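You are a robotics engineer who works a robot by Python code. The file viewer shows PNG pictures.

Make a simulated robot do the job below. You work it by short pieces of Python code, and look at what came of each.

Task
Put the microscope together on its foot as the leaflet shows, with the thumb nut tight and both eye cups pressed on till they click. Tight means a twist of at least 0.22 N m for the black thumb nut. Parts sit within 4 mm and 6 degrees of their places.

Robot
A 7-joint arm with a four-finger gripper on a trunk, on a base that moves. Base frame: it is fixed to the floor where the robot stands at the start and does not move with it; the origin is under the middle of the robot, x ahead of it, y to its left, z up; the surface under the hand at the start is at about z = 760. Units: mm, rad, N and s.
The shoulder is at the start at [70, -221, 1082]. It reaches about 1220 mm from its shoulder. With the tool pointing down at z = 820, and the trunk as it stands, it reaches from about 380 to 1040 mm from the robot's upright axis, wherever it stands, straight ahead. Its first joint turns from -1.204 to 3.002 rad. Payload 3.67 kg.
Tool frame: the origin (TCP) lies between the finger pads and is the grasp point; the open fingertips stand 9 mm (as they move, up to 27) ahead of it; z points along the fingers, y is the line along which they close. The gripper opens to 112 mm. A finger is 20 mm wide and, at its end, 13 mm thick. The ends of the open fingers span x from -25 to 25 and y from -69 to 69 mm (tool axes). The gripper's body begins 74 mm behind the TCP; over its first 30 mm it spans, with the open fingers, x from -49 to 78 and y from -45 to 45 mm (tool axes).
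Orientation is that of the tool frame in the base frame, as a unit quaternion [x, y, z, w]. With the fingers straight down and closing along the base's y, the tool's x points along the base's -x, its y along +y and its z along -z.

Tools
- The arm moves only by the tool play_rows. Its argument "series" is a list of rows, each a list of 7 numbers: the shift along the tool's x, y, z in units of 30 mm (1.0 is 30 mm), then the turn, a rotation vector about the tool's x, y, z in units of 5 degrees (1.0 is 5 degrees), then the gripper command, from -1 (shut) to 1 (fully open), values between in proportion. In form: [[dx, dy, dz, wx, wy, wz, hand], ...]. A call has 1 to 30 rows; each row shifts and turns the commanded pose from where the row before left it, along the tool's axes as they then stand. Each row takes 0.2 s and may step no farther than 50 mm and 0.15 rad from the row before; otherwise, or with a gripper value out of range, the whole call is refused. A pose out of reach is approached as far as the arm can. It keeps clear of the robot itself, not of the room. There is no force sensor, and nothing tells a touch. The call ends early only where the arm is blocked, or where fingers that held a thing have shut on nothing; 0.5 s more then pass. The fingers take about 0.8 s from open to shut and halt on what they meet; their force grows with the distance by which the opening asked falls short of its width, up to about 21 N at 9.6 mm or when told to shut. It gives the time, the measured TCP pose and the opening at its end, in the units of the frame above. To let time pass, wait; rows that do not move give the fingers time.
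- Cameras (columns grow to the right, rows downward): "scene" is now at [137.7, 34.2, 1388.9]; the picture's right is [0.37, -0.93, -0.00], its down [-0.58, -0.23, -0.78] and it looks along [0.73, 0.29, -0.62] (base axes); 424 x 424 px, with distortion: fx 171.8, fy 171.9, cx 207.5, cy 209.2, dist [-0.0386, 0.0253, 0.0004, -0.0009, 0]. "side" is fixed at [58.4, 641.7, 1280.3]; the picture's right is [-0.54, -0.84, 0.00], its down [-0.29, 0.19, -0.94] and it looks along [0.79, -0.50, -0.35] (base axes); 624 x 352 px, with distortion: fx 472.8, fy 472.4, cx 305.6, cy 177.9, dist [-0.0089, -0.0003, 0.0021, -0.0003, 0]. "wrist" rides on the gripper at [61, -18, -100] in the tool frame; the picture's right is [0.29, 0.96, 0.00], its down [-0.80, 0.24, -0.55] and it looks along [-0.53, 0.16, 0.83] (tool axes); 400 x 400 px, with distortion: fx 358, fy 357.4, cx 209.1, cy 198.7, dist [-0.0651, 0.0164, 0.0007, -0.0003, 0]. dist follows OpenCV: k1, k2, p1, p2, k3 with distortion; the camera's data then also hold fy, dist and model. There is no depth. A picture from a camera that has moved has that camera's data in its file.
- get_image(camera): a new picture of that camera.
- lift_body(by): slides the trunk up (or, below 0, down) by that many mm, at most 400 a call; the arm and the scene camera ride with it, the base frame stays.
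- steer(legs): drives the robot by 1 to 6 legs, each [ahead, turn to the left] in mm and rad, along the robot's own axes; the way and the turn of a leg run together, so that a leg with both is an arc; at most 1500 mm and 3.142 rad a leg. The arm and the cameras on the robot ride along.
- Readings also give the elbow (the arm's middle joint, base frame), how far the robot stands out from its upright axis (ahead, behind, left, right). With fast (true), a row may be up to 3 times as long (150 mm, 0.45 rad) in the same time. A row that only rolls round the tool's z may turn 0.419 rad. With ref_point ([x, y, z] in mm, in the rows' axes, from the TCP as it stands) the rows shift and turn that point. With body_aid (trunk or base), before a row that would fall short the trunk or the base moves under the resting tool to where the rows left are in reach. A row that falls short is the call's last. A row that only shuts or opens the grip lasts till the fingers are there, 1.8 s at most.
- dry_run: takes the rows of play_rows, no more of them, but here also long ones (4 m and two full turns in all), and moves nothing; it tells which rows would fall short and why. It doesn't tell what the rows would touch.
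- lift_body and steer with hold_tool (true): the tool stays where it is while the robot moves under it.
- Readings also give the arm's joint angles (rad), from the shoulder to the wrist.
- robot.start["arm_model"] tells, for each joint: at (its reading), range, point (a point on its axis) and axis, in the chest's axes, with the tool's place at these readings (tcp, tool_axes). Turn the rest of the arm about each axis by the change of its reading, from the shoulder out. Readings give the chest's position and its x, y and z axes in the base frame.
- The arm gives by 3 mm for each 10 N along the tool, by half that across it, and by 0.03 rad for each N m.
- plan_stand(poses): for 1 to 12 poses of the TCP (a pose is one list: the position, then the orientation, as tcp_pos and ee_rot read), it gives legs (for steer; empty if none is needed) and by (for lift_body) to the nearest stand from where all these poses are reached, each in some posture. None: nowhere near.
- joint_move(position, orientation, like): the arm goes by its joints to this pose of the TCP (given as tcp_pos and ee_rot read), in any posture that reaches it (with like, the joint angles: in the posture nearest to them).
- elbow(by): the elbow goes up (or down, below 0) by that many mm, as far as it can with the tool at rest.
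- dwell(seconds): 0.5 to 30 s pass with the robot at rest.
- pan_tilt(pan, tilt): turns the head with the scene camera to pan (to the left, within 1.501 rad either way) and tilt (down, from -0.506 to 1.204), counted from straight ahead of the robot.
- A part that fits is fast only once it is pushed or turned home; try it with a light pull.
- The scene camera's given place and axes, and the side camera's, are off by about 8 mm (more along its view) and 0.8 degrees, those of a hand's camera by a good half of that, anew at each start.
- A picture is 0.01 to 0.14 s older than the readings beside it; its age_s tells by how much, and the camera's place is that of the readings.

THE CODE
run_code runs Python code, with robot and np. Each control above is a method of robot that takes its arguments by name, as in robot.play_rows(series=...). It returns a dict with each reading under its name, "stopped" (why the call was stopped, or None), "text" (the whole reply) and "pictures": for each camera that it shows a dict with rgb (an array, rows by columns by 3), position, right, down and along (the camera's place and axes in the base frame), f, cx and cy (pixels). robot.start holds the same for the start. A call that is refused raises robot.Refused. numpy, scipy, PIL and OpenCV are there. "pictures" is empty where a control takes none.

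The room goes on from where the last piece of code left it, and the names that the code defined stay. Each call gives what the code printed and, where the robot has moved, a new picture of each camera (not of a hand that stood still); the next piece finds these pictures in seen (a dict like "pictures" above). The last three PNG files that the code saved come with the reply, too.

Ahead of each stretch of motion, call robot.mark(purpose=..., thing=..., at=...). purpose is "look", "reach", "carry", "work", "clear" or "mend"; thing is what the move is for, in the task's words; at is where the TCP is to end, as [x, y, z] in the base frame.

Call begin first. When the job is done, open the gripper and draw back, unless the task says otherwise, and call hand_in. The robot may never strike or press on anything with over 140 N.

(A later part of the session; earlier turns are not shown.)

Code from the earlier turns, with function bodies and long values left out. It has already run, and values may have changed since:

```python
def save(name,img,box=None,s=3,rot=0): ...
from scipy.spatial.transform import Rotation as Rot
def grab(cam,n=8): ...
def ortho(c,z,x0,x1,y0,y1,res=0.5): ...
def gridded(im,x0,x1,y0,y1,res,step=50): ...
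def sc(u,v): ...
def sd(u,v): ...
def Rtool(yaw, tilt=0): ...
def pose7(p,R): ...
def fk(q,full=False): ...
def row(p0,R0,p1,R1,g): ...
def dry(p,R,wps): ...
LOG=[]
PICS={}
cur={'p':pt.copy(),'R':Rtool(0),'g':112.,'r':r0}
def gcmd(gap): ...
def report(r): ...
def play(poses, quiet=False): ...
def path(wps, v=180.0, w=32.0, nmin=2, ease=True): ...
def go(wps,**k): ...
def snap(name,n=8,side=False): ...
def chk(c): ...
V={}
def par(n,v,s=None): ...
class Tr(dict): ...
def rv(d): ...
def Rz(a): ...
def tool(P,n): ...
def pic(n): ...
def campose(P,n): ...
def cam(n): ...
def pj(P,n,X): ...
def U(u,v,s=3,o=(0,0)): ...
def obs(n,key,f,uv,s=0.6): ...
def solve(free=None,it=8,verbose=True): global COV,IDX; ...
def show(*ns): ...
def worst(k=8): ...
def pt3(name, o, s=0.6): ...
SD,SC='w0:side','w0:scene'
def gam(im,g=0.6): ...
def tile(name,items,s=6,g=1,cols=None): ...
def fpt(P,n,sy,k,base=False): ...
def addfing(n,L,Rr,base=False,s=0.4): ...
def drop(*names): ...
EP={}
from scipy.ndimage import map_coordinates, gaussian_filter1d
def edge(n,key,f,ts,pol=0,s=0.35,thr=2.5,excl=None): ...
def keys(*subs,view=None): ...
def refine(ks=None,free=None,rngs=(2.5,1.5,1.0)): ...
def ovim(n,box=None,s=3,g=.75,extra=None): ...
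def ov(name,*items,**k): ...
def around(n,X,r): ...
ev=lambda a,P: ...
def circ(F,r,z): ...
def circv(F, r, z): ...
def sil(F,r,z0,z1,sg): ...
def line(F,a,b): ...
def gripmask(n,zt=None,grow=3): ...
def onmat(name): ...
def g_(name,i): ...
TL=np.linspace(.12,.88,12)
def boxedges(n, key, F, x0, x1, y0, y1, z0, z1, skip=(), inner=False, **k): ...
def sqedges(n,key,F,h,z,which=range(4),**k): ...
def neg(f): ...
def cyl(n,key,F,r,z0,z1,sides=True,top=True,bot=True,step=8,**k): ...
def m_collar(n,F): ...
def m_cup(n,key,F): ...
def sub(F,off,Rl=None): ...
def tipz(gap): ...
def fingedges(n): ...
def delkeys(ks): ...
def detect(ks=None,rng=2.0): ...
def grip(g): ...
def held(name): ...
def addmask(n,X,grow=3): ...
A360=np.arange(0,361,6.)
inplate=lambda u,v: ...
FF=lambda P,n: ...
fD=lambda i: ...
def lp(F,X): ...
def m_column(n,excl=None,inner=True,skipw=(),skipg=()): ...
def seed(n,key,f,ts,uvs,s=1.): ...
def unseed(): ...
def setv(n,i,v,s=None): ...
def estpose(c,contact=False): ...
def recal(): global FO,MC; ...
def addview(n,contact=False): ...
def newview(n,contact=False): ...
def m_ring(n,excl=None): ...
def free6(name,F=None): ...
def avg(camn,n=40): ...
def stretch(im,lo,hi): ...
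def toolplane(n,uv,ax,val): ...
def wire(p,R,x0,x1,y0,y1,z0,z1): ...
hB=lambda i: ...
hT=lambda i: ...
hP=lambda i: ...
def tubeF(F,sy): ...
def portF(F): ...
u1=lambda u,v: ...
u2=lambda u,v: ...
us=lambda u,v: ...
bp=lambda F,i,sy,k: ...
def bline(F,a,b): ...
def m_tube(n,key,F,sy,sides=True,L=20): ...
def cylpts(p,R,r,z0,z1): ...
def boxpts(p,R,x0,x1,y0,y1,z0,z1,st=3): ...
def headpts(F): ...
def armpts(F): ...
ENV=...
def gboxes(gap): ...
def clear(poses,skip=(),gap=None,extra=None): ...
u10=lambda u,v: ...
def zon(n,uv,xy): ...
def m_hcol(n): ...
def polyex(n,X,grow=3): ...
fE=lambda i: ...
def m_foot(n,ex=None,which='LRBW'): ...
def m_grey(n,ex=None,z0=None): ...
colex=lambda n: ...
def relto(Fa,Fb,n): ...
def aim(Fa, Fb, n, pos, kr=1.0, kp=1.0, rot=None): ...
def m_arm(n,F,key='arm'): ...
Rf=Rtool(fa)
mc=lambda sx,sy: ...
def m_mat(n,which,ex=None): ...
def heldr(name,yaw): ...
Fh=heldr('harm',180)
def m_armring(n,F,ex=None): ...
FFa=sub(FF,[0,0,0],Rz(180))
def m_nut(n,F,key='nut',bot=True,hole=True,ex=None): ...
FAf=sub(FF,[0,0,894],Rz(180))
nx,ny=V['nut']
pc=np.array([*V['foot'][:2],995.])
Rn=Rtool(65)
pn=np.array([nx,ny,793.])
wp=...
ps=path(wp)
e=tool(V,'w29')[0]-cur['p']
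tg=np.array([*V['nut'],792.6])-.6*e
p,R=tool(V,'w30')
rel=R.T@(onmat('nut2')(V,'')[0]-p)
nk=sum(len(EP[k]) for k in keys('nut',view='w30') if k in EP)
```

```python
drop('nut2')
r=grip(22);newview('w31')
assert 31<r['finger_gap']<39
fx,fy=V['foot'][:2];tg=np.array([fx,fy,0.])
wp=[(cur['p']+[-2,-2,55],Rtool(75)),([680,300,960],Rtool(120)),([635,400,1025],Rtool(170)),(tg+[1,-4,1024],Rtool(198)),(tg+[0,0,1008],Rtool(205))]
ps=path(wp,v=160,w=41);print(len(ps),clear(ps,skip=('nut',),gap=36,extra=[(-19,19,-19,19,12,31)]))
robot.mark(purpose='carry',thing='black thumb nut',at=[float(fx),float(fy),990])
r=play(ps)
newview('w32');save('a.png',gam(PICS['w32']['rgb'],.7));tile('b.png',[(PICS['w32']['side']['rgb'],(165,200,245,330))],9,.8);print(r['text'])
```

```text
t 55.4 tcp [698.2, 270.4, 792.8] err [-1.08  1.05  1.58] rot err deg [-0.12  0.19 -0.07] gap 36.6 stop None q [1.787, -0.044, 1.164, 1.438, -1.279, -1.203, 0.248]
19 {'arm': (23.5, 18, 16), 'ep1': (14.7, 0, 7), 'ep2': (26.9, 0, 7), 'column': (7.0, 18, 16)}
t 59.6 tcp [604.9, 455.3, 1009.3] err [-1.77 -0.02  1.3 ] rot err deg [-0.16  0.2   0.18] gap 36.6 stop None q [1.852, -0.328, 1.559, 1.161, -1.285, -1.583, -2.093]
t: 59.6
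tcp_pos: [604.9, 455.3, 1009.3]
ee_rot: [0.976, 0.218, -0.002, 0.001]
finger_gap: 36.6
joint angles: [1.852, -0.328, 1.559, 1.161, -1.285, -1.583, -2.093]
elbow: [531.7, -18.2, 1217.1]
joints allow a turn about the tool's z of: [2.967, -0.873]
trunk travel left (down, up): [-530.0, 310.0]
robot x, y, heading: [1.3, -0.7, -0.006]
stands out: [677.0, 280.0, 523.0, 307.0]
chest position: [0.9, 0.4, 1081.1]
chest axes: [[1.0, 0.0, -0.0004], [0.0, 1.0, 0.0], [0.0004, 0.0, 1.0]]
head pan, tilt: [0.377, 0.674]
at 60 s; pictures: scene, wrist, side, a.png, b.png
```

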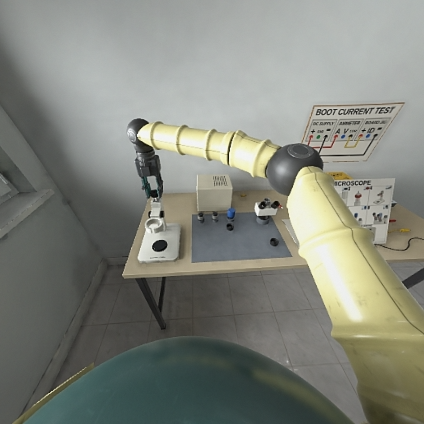

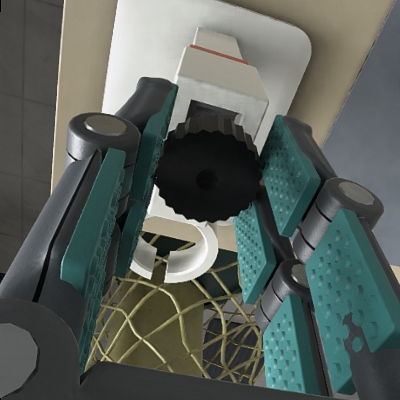

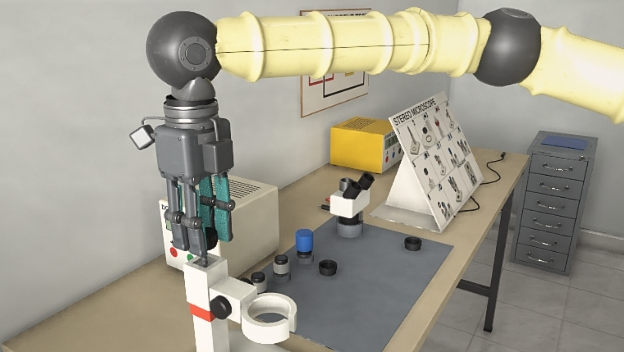

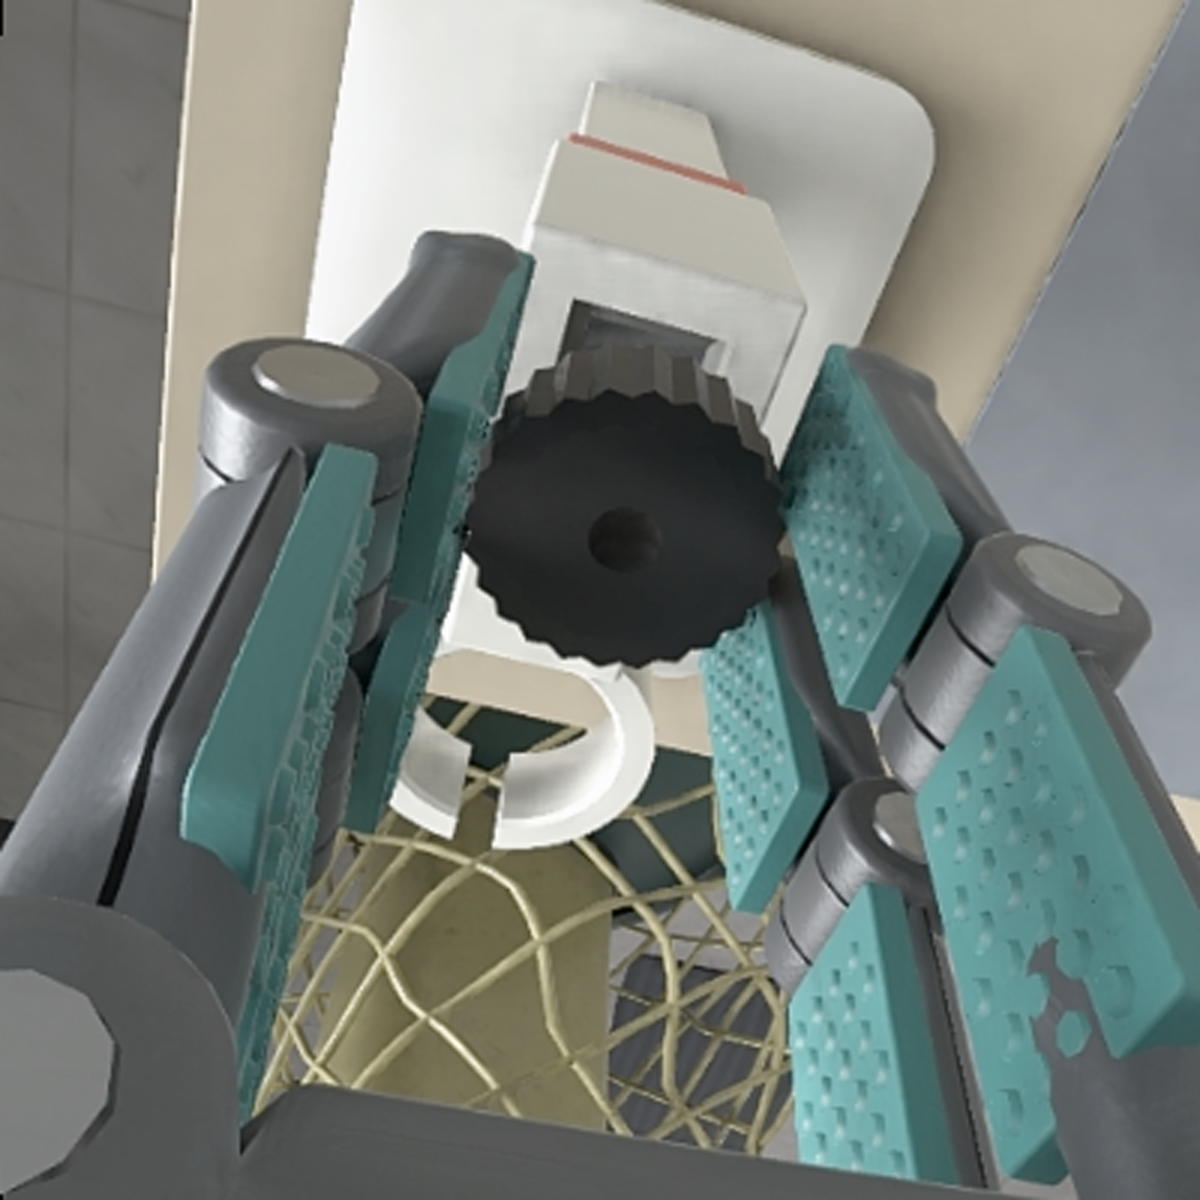

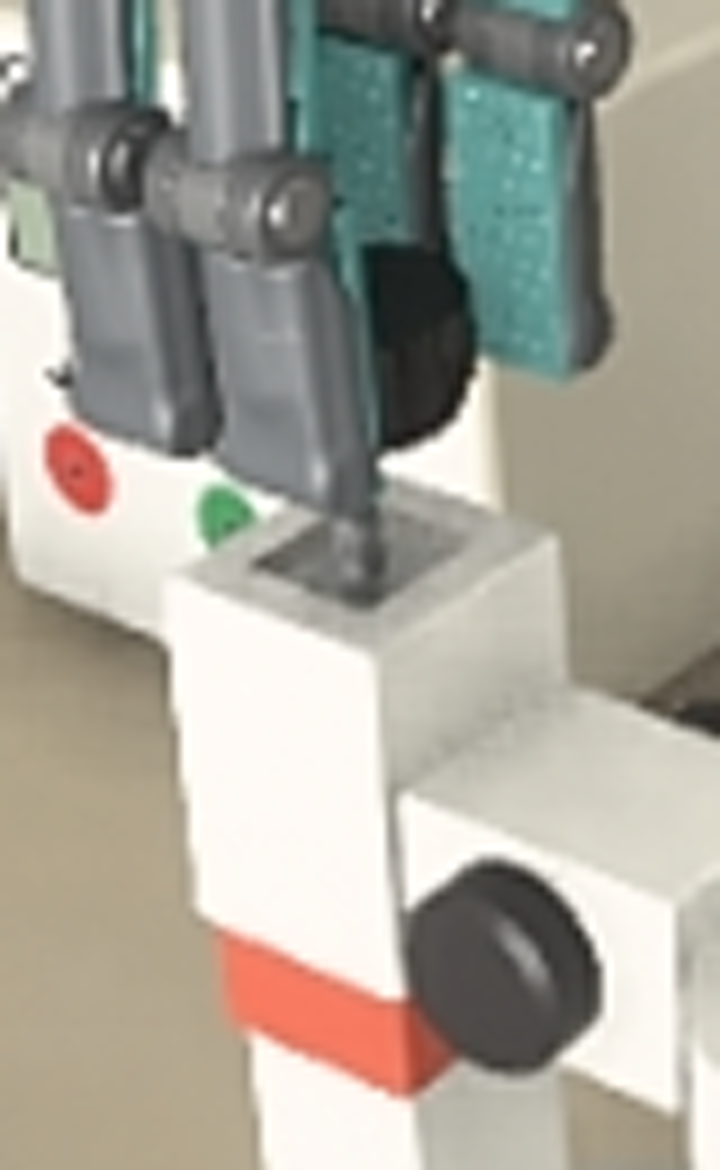

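```python
par('armF',[0,0,894,0,0,0],[.2,.2,.4,.2,.3,.5]);FAf=free6('armF',FFa);FAR=sub(FAf,lambda P:[P['armD'][3],0,0])
par('hnut',[0,0,30.5,0,0,0],[1,.5,.5,.3,.3,.01]);Fn=held('hnut')
def nutex(n,F=None): return polyex(n,np.vstack([circ(F or Fn,19.3,z)(V,n,A360) for z in (0,17.6)]))
def m_scene(n,ex=None,ring=True):
    sqedges(n,'aH',FAf,g_('armD',2),g_('armD',1),excl=ex,thr=5)
    aex=polyex(n,armpts(FAf)[::5]);ex2=lambda u,v:aex(u,v) or (ex is not None and ex(u,v))
    m_foot(n,ex2,'LR');m_mat(n,'LB',ex2)
m_nut('w32',Fn,'hnut',bot=False);m_scene('w32',nutex('w32'))
edge('w32','aRo',circ(FAR,g_('armD',4),g_('armD',6)),np.r_[-40:-12:4,13:120:4],excl=nutex('w32'))
m_armring('w32:side',FAf);m_armring('w29:side',FAf)
edge('w32:side','hnutS',sil(Fn,g_('nutD',0),2,16,1),TL,s=.6)
refine(keys(view='w32')+keys(view='w32:side')+keys(view='w29:side'),rngs=(3,2,1));show('hnut','armF','v_w32','foot','mount','nutD');worst()
print(relto(Fn,FFa,'w32'),tool(V,'w32')[0]-cur['p'])
ov('a.png',('w32',None,3),('w32:side',(175,215,235,325),10))
```

```text
rms 0.468 n 5620 it 3
hnut [-0.57 -0.02 30.48 -0.06 -0.06 -0.  ] +- [0.25 0.11 0.36 0.28 0.28 0.01]
armF [ -0.06  -0.02 894.08   0.09   0.52  -0.1 ] +- [0.16 0.2  0.3  0.16 0.12 0.15]
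v_w32 [ 0.11 -0.3  -0.05 -0.03  0.01 -0.  ] +- [0.26 0.23 0.22 0.05 0.05 0.05]
foot [606.72 455.41  25.28] +- [0.16 0.14 0.05]
mount [0.01 0.79 4.19 0.38 0.14 0.29] +- [0.14 0.07 0.29 0.02 0.03 0.02]
nutD [18.32 17.56 17.48  4.28] +- [0.08 0.21 0.14 0.03]
[(2.2, ('w3', ('f', 1, 0, True))), (2.1, ('w3', ('f', -1, 2, True))), (1.9, ('w6', 'army1z1')), (1.8, ('w1', ('f', 1, 2, False))), (1.8, ('w2', 'hdbt')), (1.7, ('w3', ('f', -1, 0, True))), (1.4, ('w6', 'army0z1')), (1.4, ('w3', ('f', 1, 2, True)))]
(array([  1.08,  -0.49, 978.  ]), array([ 0.1 , -0.2 , -0.07])) [-0.55  0.34  0.47]
at 60 s; pictures: a.png
```

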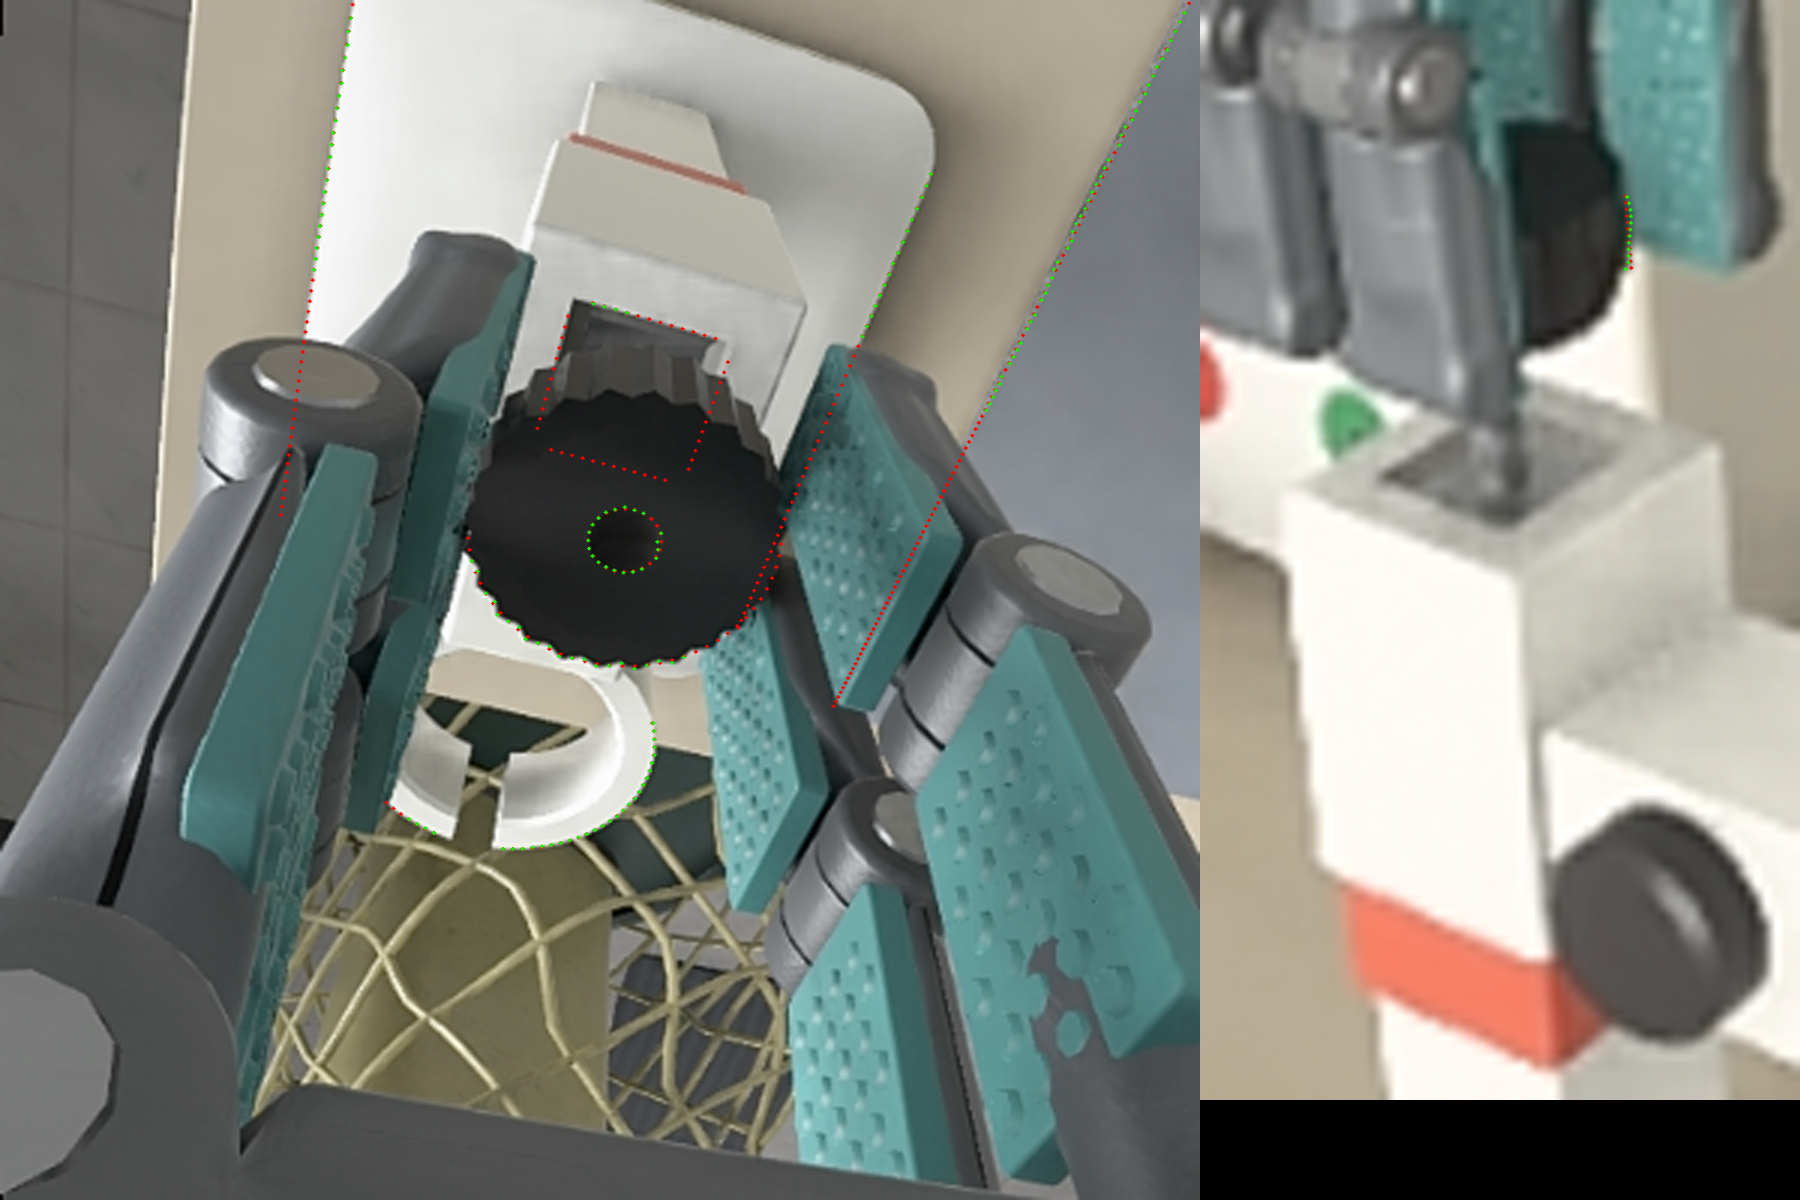

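```python
p1,R1=aim(Fn,FFa,'w32',[0,0,970],kr=.3,kp=.7);print(p1)
r=go([(p1,R1),(p1+[0,0,-6],)],v=18)
NV=[32]
def nutview(contact=True,F=None):
    NV[0]+=1;n='w%d'%NV[0];newview(n,contact)
    par('hn'+n,V['hnut'],[.6,.4,.8,.5,.7,.01]);F=held('hn'+n)
    m_nut(n,F,'hnut',bot=False);m_scene(n,nutex(n))
    refine(keys(view=n),['v_'+n,'hn'+n],rngs=(3,2,1))
    print(n,'nut',relto(F,FFa,n)[0],'in hand',V['hn'+n],'err',tool(V,n)[0]-cur['p'],Rot.from_matrix(tool(V,n)[1]@cur['R'].T).as_rotvec(degrees=True))
    ov('a.png',(n,None,3),(n+':side',(175,215,235,325),10));return n
nutview()
```

```text
[ 607.67  455.41 1000.15]
t 61.0 tcp [606.1, 456.8, 995.5] err [-1.57  1.39  1.35] rot err deg [-0.21  0.24  0.05] gap 36.6 stop None q [1.841, -0.328, 1.541, 1.168, -1.288, -1.566, -2.089]
rms 0.502 n 123 it 3
w33 nut [ -0.3   -0.48 964.28] in hand [-0.56  0.04 30.49 -0.19 -0.23 -0.  ] err [-0.35  0.88  0.63] [-0.14  0.12  0.1 ]
at 61 s; pictures: scene, wrist, side, a.png
```

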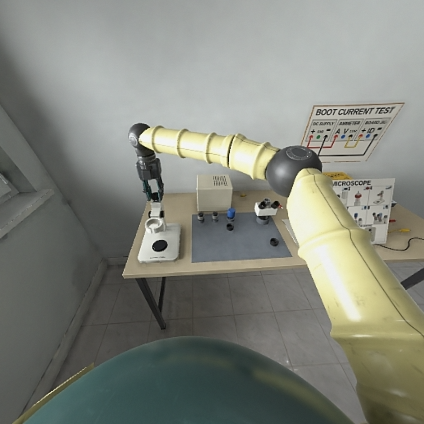

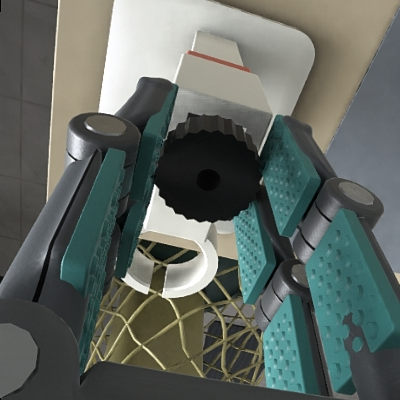

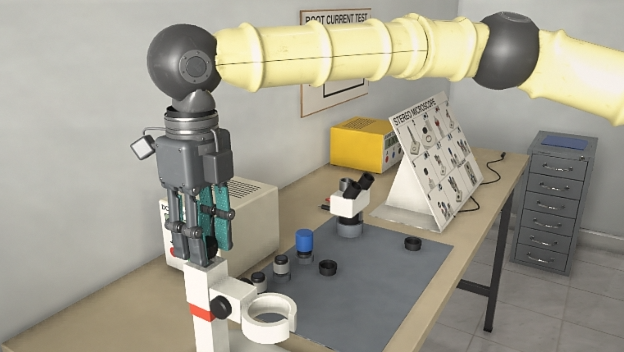

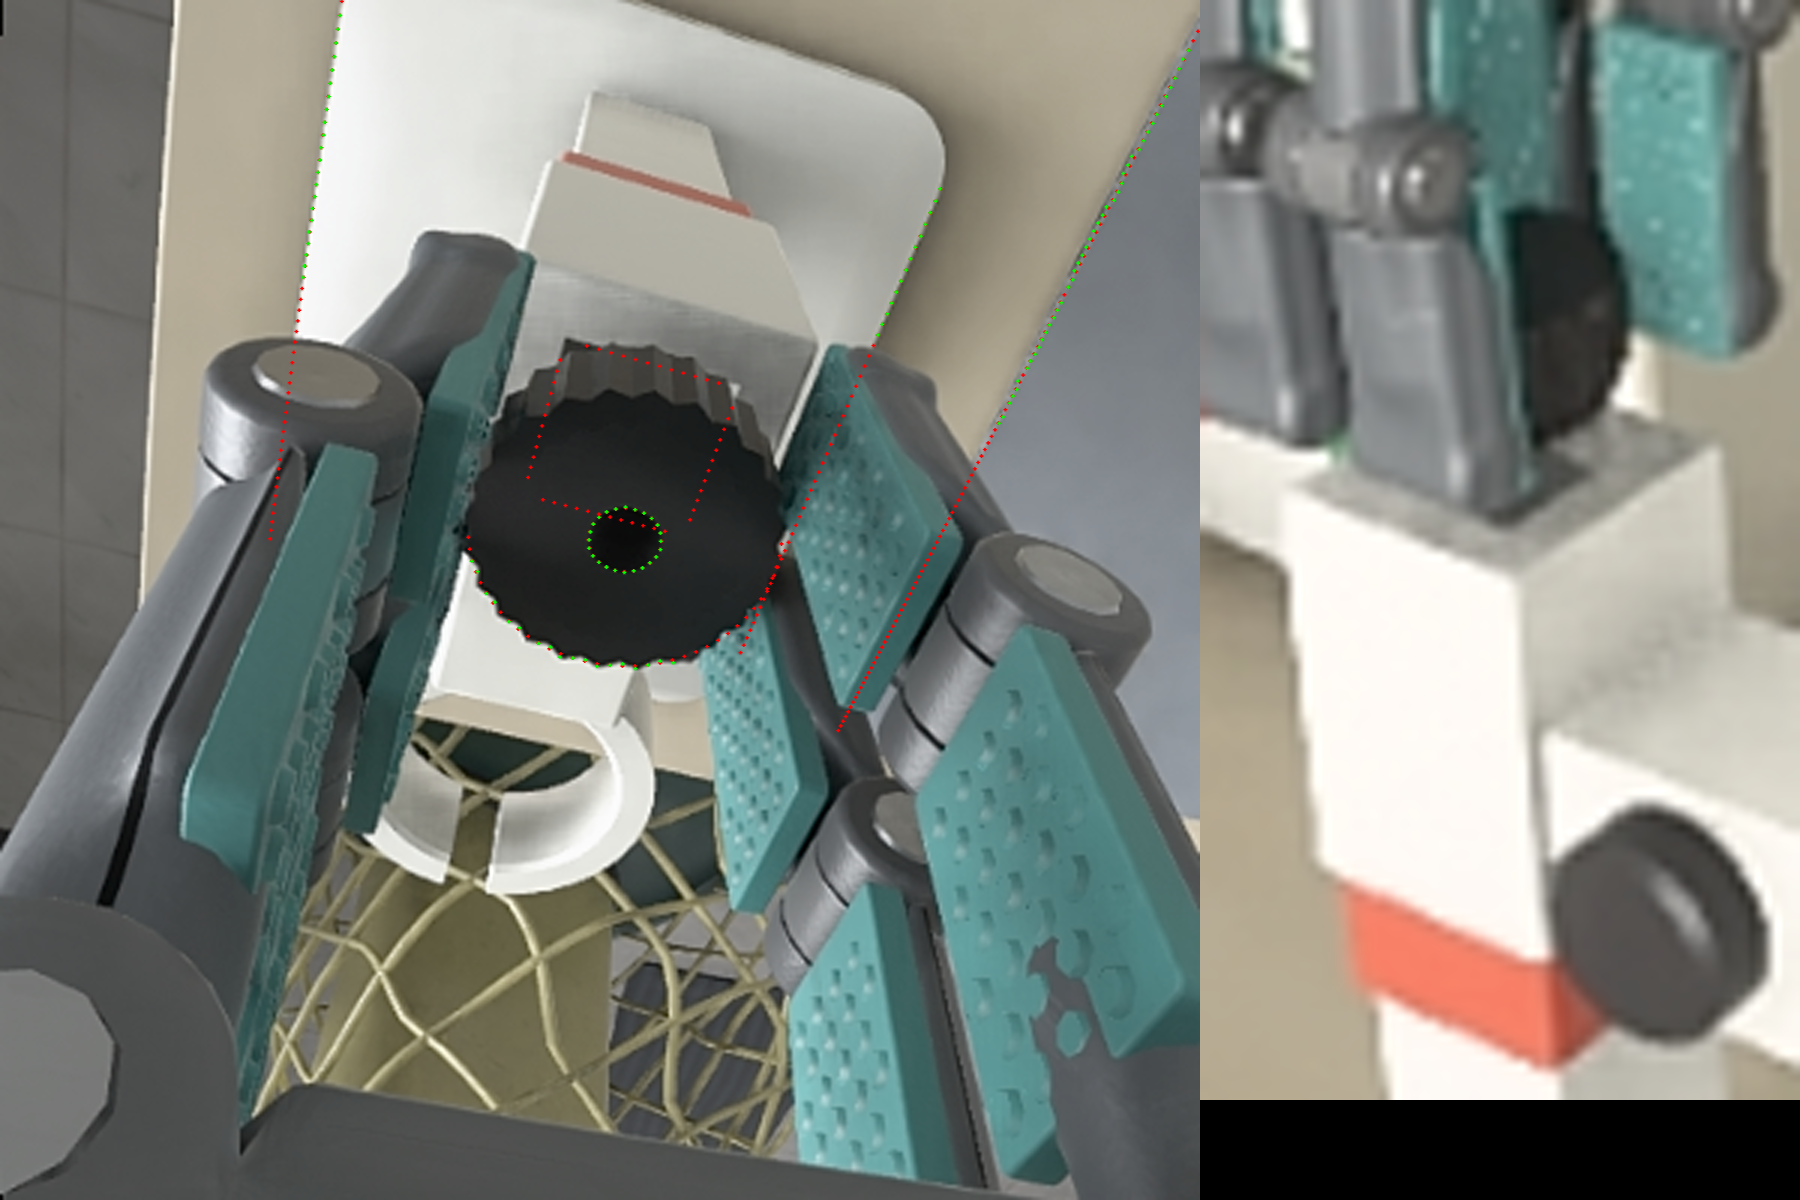

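```python
_ms=m_scene
def m_scene(n,ex=None):
    _ms(n,ex);edge(n,'aRo',circ(FAR,g_('armD',4),g_('armD',6)),np.r_[-80:-12:4,13:81:4],excl=ex,thr=10)
r=go([(cur['p']+[-.1,-.3,-7.5],)],v=14)
nutview()
```

```text
t 62.0 tcp [606.3, 455.2, 989.2] err [-1.27  0.09  2.55] rot err deg [-0.21  0.24  0.16] gap 36.6 stop None q [1.829, -0.326, 1.545, 1.171, -1.302, -1.567, -2.087]
rms 0.575 n 142 it 3
w34 nut [  0.58   0.3  958.37] in hand [-0.68  0.13 30.7  -0.1  -0.13 -0.  ] err [-0.62  0.24  2.42] [-0.15  0.19  0.15]
at 62 s; pictures: scene, wrist, side, a.png
```

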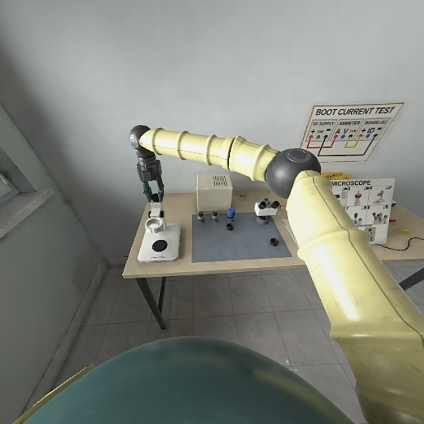

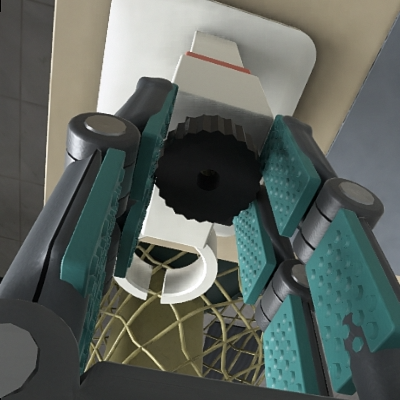

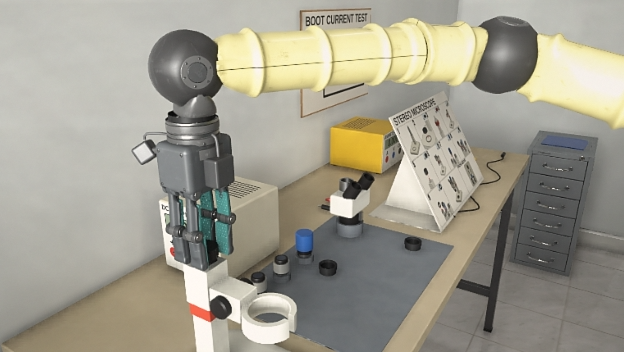

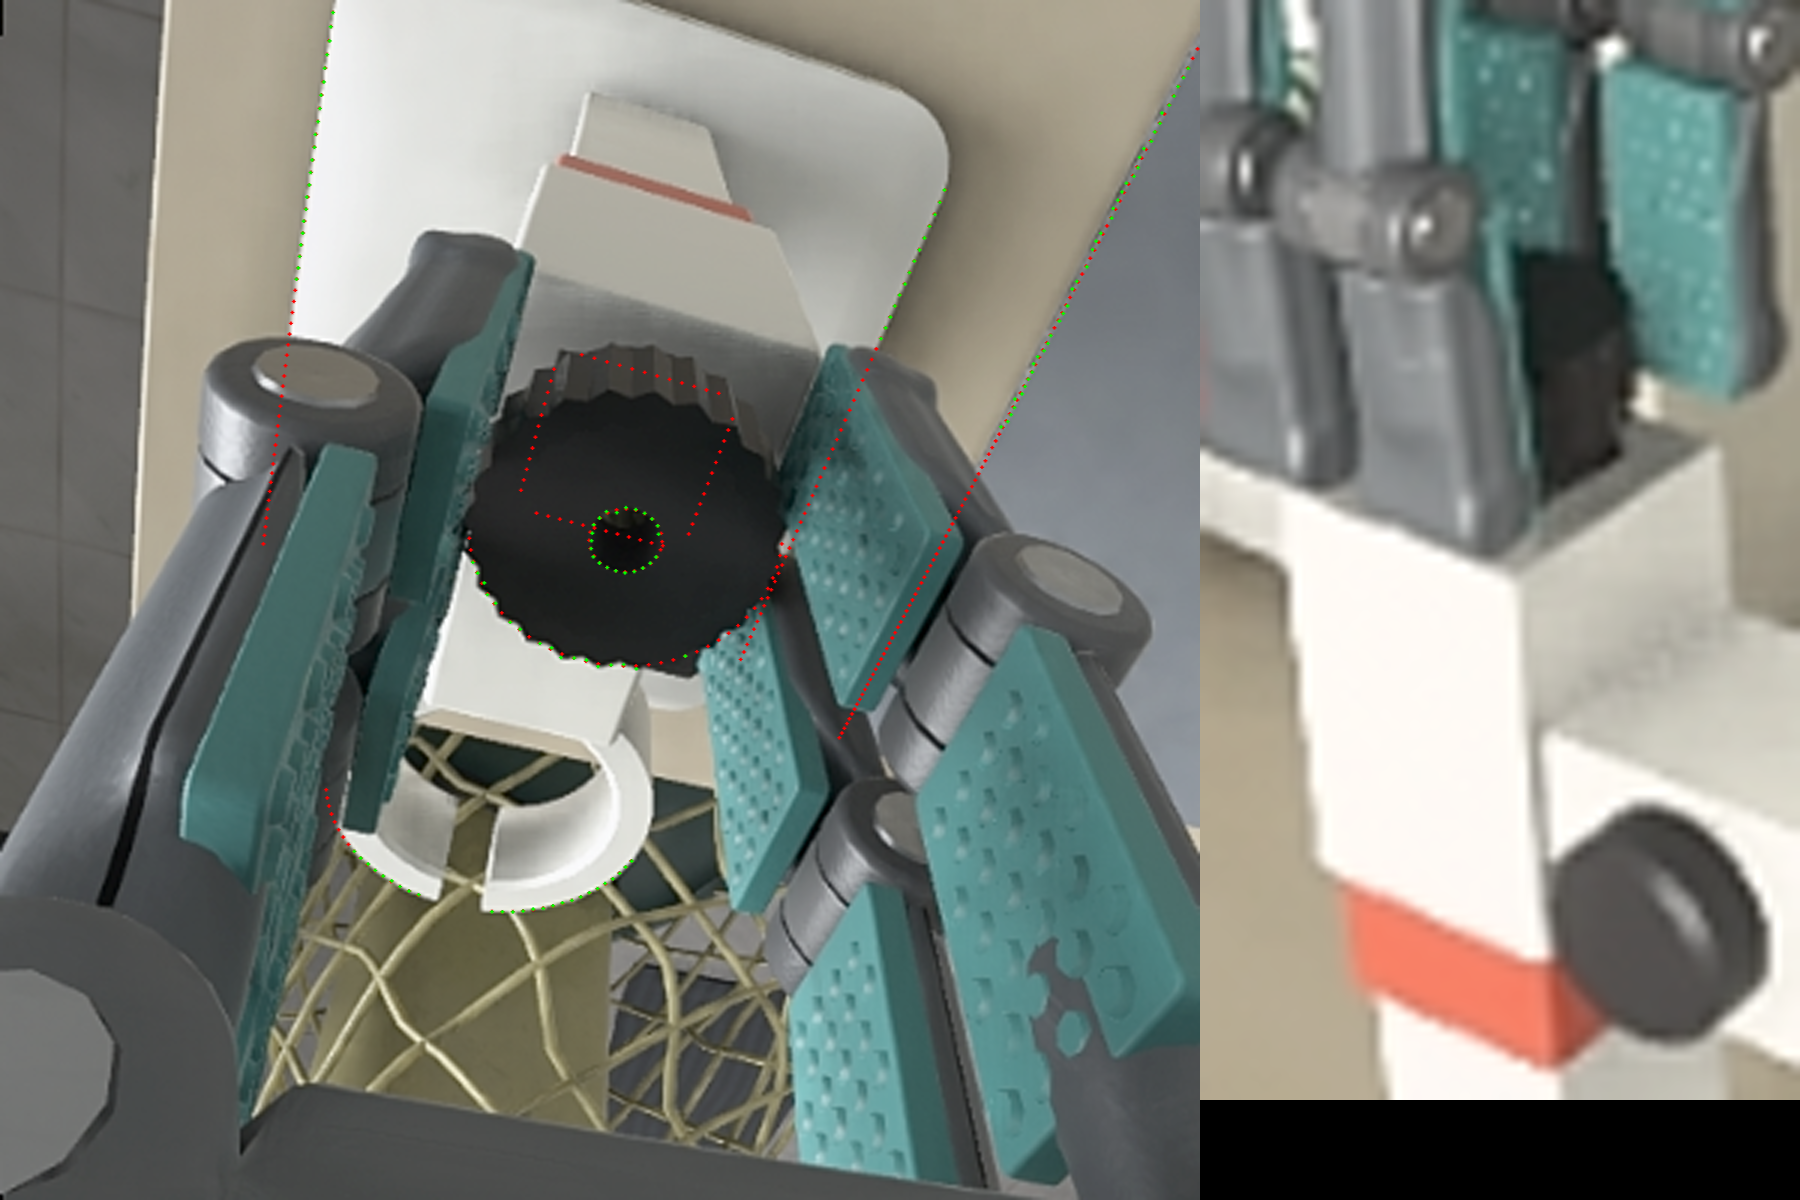

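```python
robot.mark(purpose='work',thing='black thumb nut',at=[float(fx),float(fy),984])
r=go([(cur['p']+[0,0,-2.],)],v=10)
nutview()
```

```text
t 62.6 tcp [606.3, 455.2, 989.2] err [-1.27  0.09  4.55] rot err deg [-0.21  0.24  0.16] gap 36.6 stop None q [1.829, -0.326, 1.545, 1.171, -1.302, -1.566, -2.087]
rms 0.575 n 148 it 3
w35 nut [  0.66   0.33 958.18] in hand [-0.76  0.13 30.84 -0.13 -0.14 -0.  ] err [-0.59  0.19  4.37] [-0.11  0.19  0.16]
at 63 s; pictures: scene, wrist, side, a.png
```

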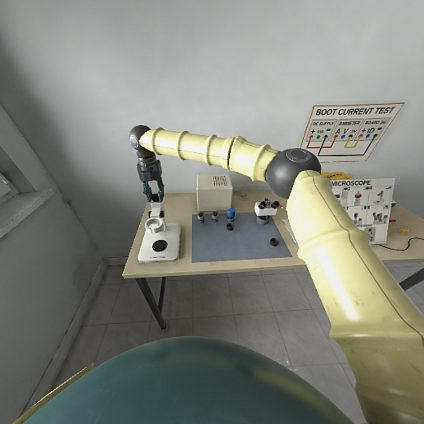

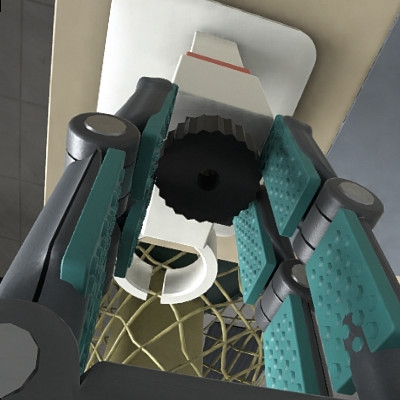

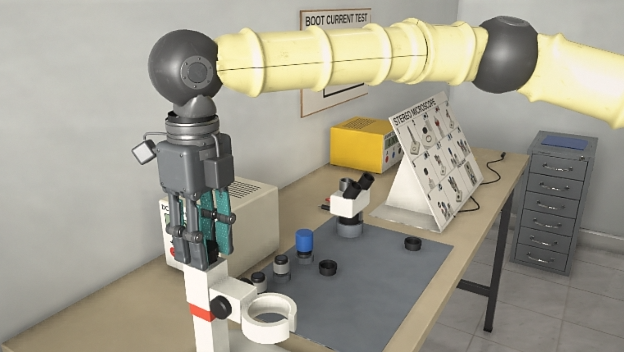

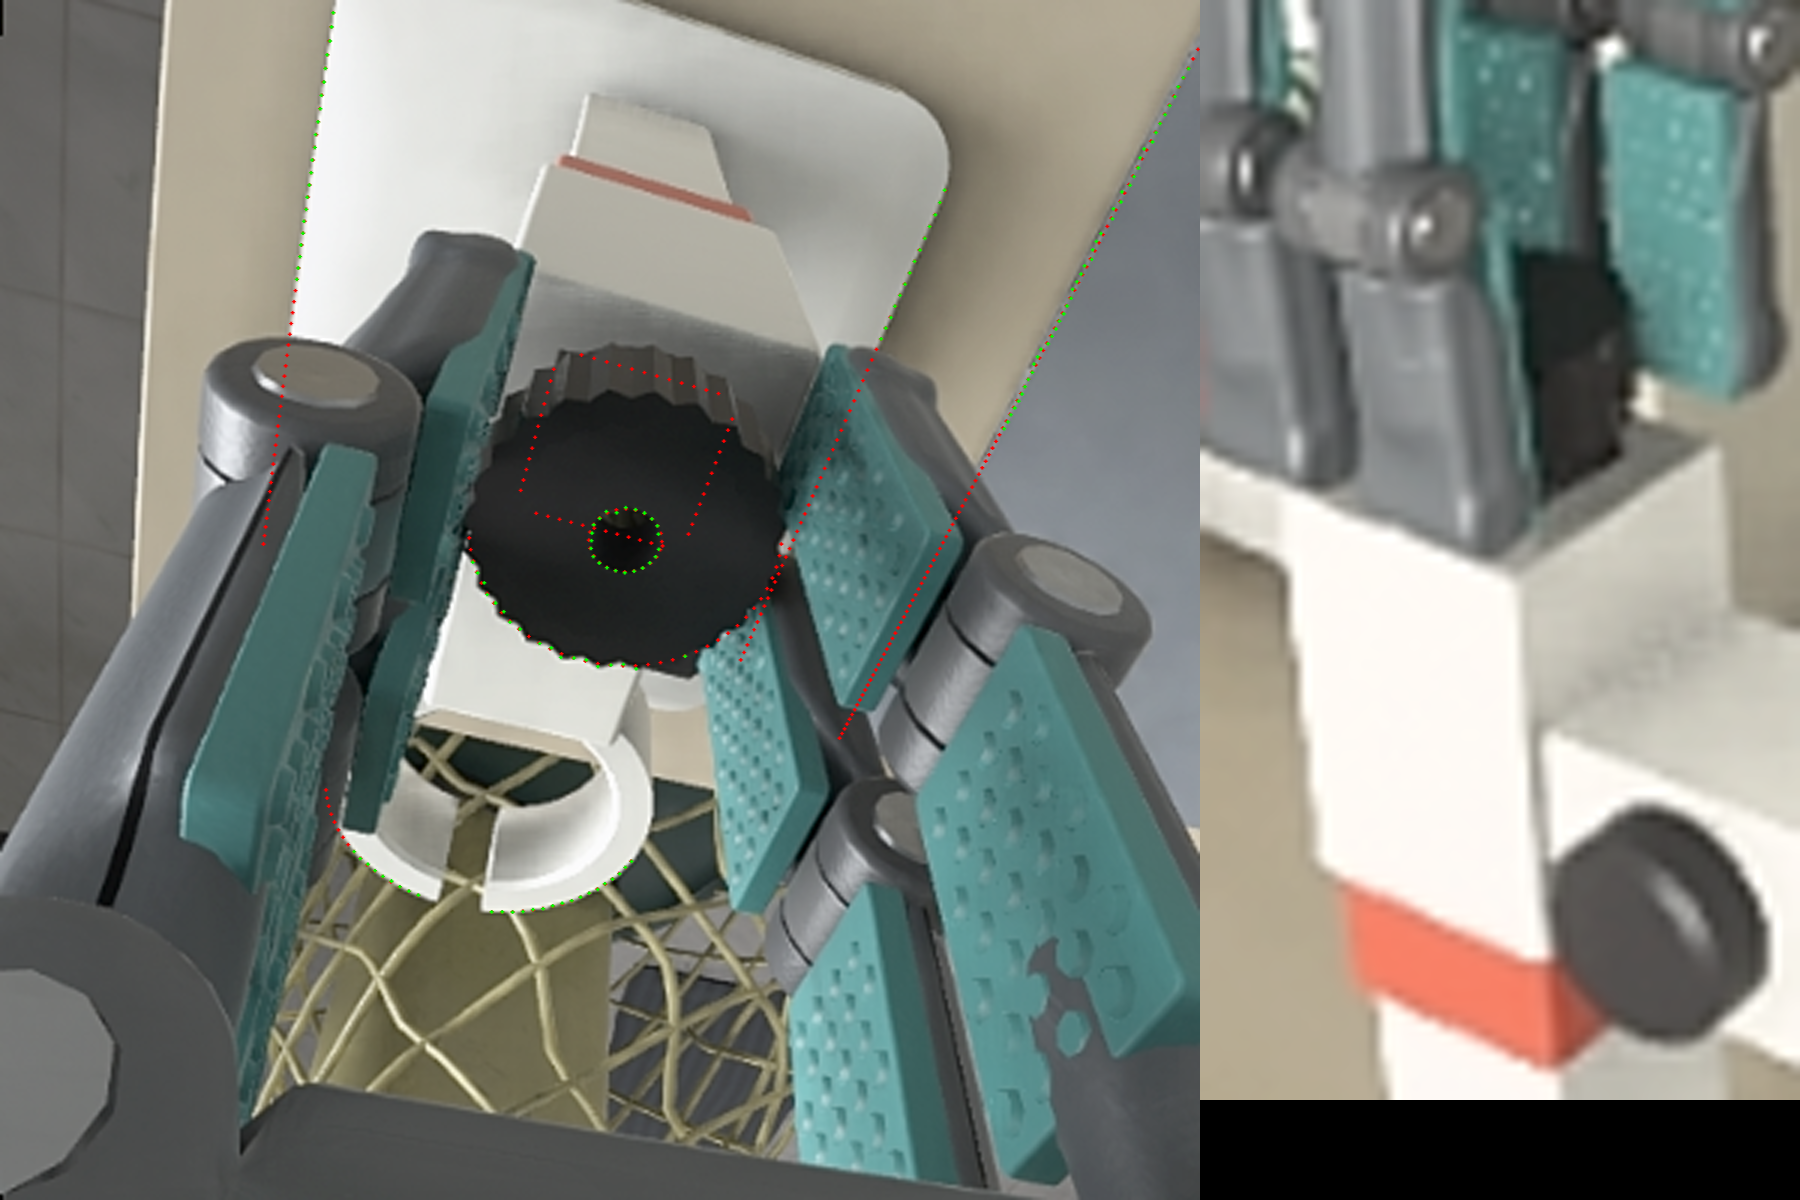

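```python
def roll(deg,g=None,step=16,pre=(),post=(),quiet=False):
    # turn about the tool's z by deg (positive: clockwise from above); pre/post: (dp world, gap) rows
    g=cur['g'] if g is None else g;rows=[];p,R=cur['p'].copy(),cur['R'].copy();gl=g
    for dp,gg in pre: rows.append([float(x) for x in row(p,R,p+dp,R,gcmd(gg))]);p=p+dp;gl=gg
    if deg:
        n=int(np.ceil(abs(deg)/step));wt=np.ones(n)
        if n>=3: wt=np.r_[.5,np.ones(n-1),.5]
        for a in wt/wt.sum()*deg: rows.append([0,0,0,0,0,float(a/5),gcmd(g)]);R=R@rv([0,0,a])
        gl=g
    for dp,gg in post: rows.append([float(x) for x in row(p,R,p+dp,R,gcmd(gg))]);p=p+dp;gl=gg
    r=robot.play_rows(series=rows);cur.update(p=p,R=R,g=gl,r=r);LOG.append((p.copy(),R.copy(),gl,{k:v for k,v in r.items() if k!='pictures'}))
    if r['stopped']: print(r['text'])
    report(r);return r
def yawof(R): return np.degrees(np.arctan2(-R[1,0],-R[0,0]))
def ribphase(n,N=None):
    F=held('hn'+n) if 'hn'+n in V else Fn;a=np.r_[-62:62:.5,125:235:.5];rs=np.arange(17.4,19.3,.1);im=PICS[n]['rgb'].astype(np.float32).mean(2)
    I=np.mean([map_coordinates(im,pj(V,n,circ(F,rr,V['nutD'][1])(V,n,a))[:,::-1].T,order=1) for rr in rs],0);I=np.log(I+5);I=I-gaussian_filter1d(I,20)
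    if N is None: return [(k,round(abs((I*np.exp(1j*k*np.radians(a))).mean()),3)) for k in range(18,30)]
    c=(-I*np.exp(1j*N*np.radians(a)));m=a<100
    return [(round(np.degrees(np.angle(z.mean()))/N,2),round(abs(z.mean()),3)) for z in (c[m],c[~m])]
print(ribphase('w33'));print(ribphase('w33',24),ribphase('w35',24))
fx,fy=V['foot'][:2]
d=np.array([fx+.5,fy-.3,985.4])-cur['p'];print(d)
r=roll(180,step=14,pre=[(d,22)])
n=nutview();print(ribphase(n,24),r["joints allow a turn about the tool's z of"])
```

```text
[(18, np.float64(0.021)), (19, np.float64(0.023)), (20, np.float64(0.014)), (21, np.float64(0.026)), (22, np.float64(0.066)), (23, np.float64(0.05)), (24, np.float64(0.143)), (25, np.float64(0.032)), (26, np.float64(0.049)), (27, np.float64(0.023)), (28, np.float64(0.025)), (29, np.float64(0.017))]
[(np.float64(6.61), np.float64(0.178)), (np.float64(7.21), np.float64(0.104))] [(np.float64(6.51), np.float64(0.162)), (np.float64(7.27), np.float64(0.099))]
[-0.35 -0.    0.75]
t 66.0 tcp [605.8, 455.2, 988.4] err [-1.42  0.09  3.  ] rot err deg [-0.   -0.18  0.05] gap 36.6 stop None q [2.053, -0.358, 1.278, 1.18, -0.965, -1.353, 0.963]
rms 0.559 n 139 it 3
w36 nut [ -0.2   -0.29 957.83] in hand [-0.61  0.12 30.59 -0.14 -0.1  -0.  ] err [-1.08  0.21  3.02] [ 0.06 -0.21  0.13]
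[(np.float64(6.26), np.float64(0.187)), (np.float64(7.4), np.float64(0.09))] [0.175, -4.014]
at 66 s; pictures: scene, wrist, side, a.png
```

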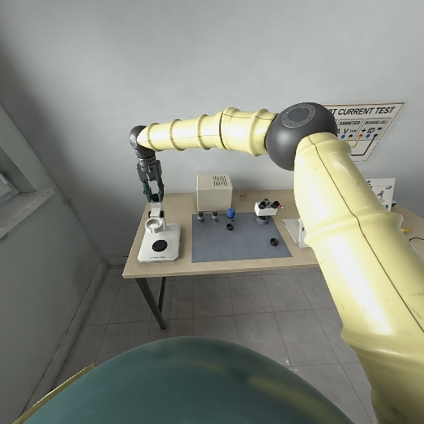

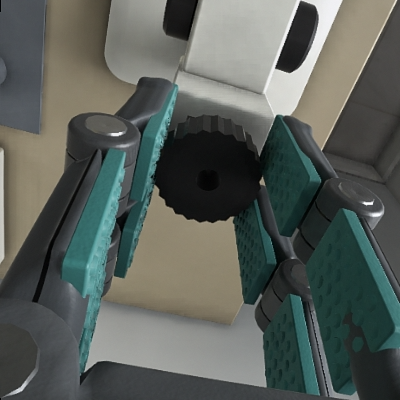

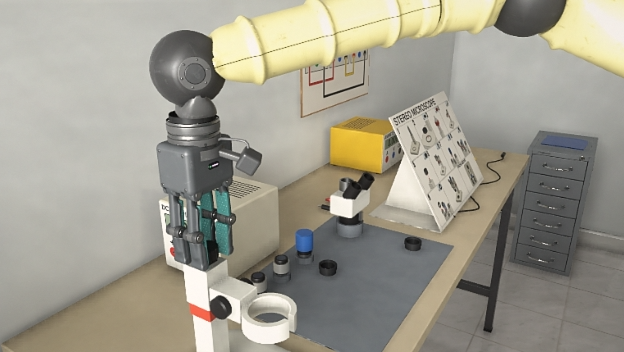

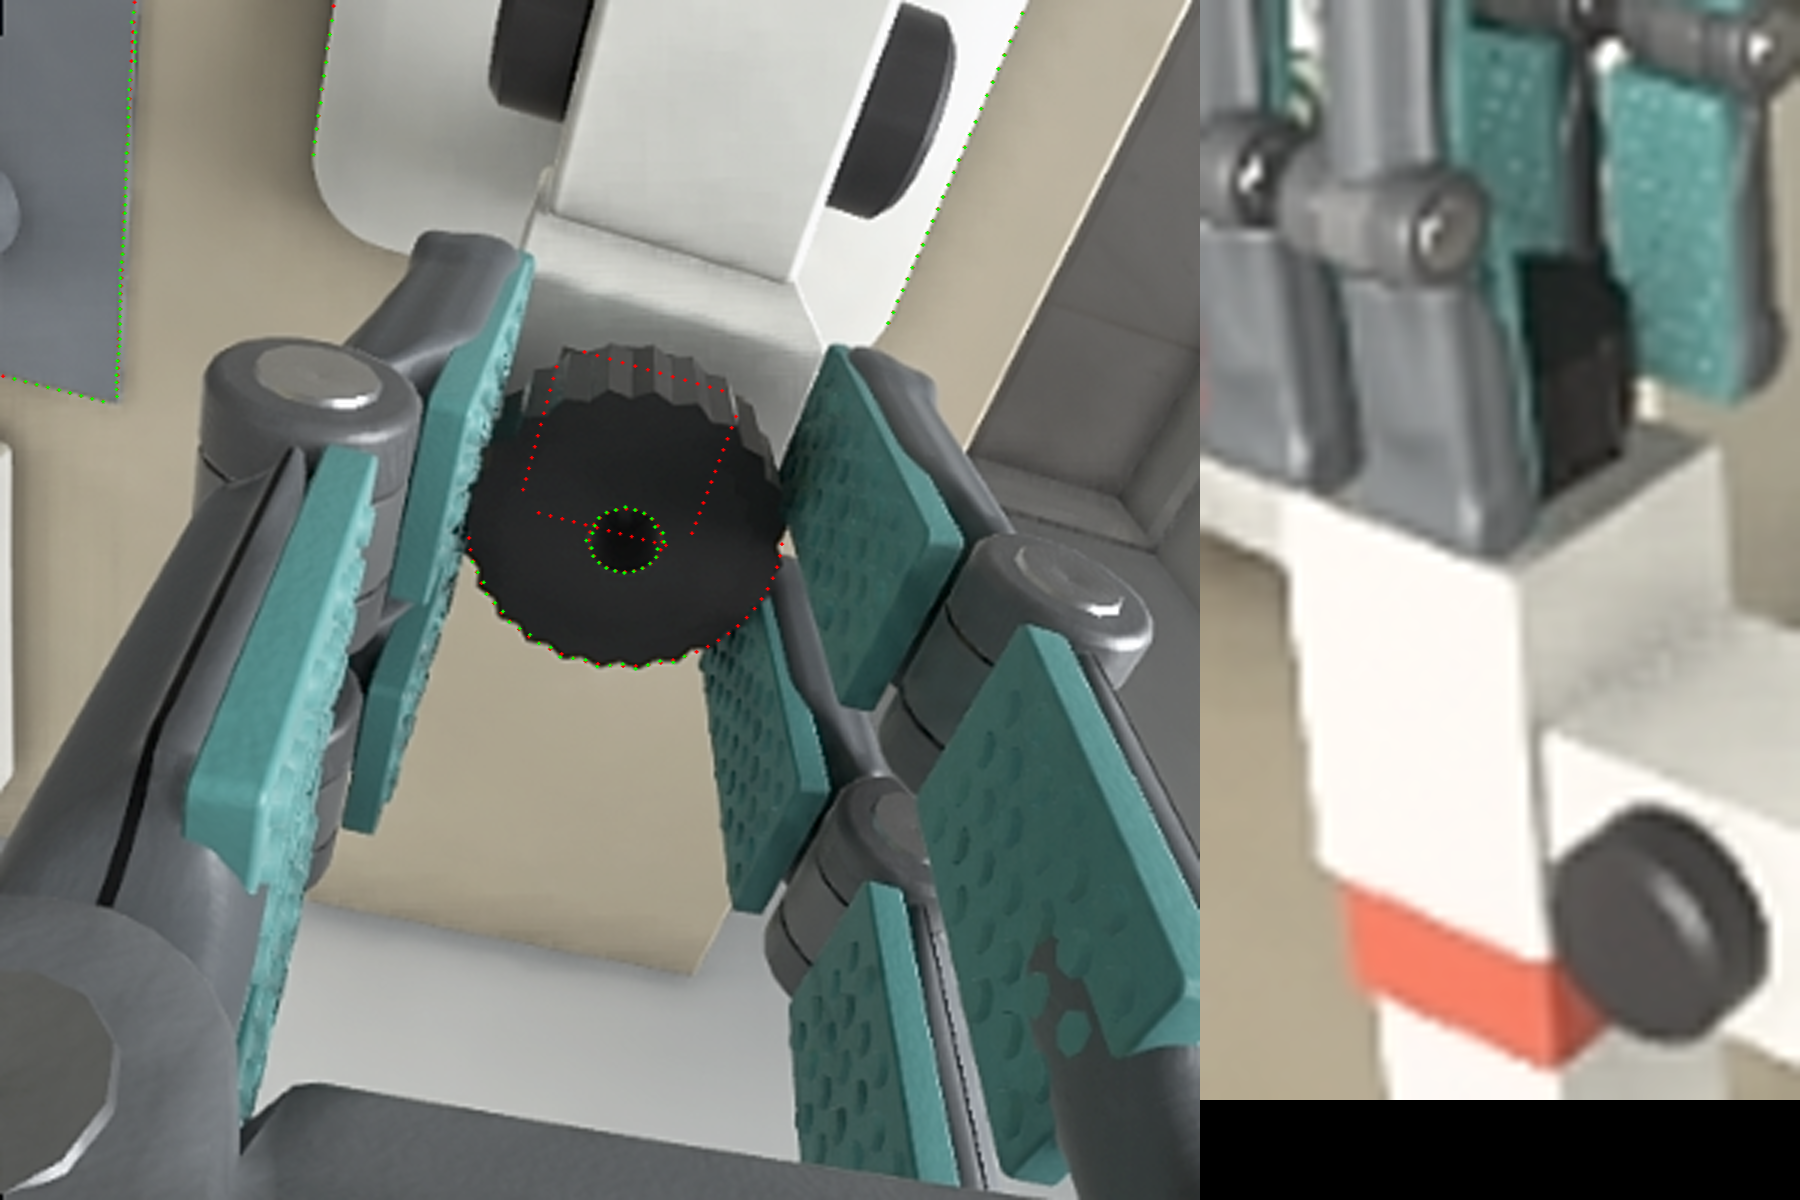

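```python
for k in (4,6,7): print(k*15,robot.dry_run(series=[[0,0,0,0,0,3,gcmd(22)]]*k)['text'])
print(robot.dry_run(series=[[0,0,0,0,0,3,gcmd(22)]]*6+[[0,0,0,0,0,-4,gcmd(22)]]*15)['text'])
```

```text
60 every row is in reach
90 every row is in reach
105 every row is in reach
every row is in reach
at 66 s; pictures: scene, wrist, side
```

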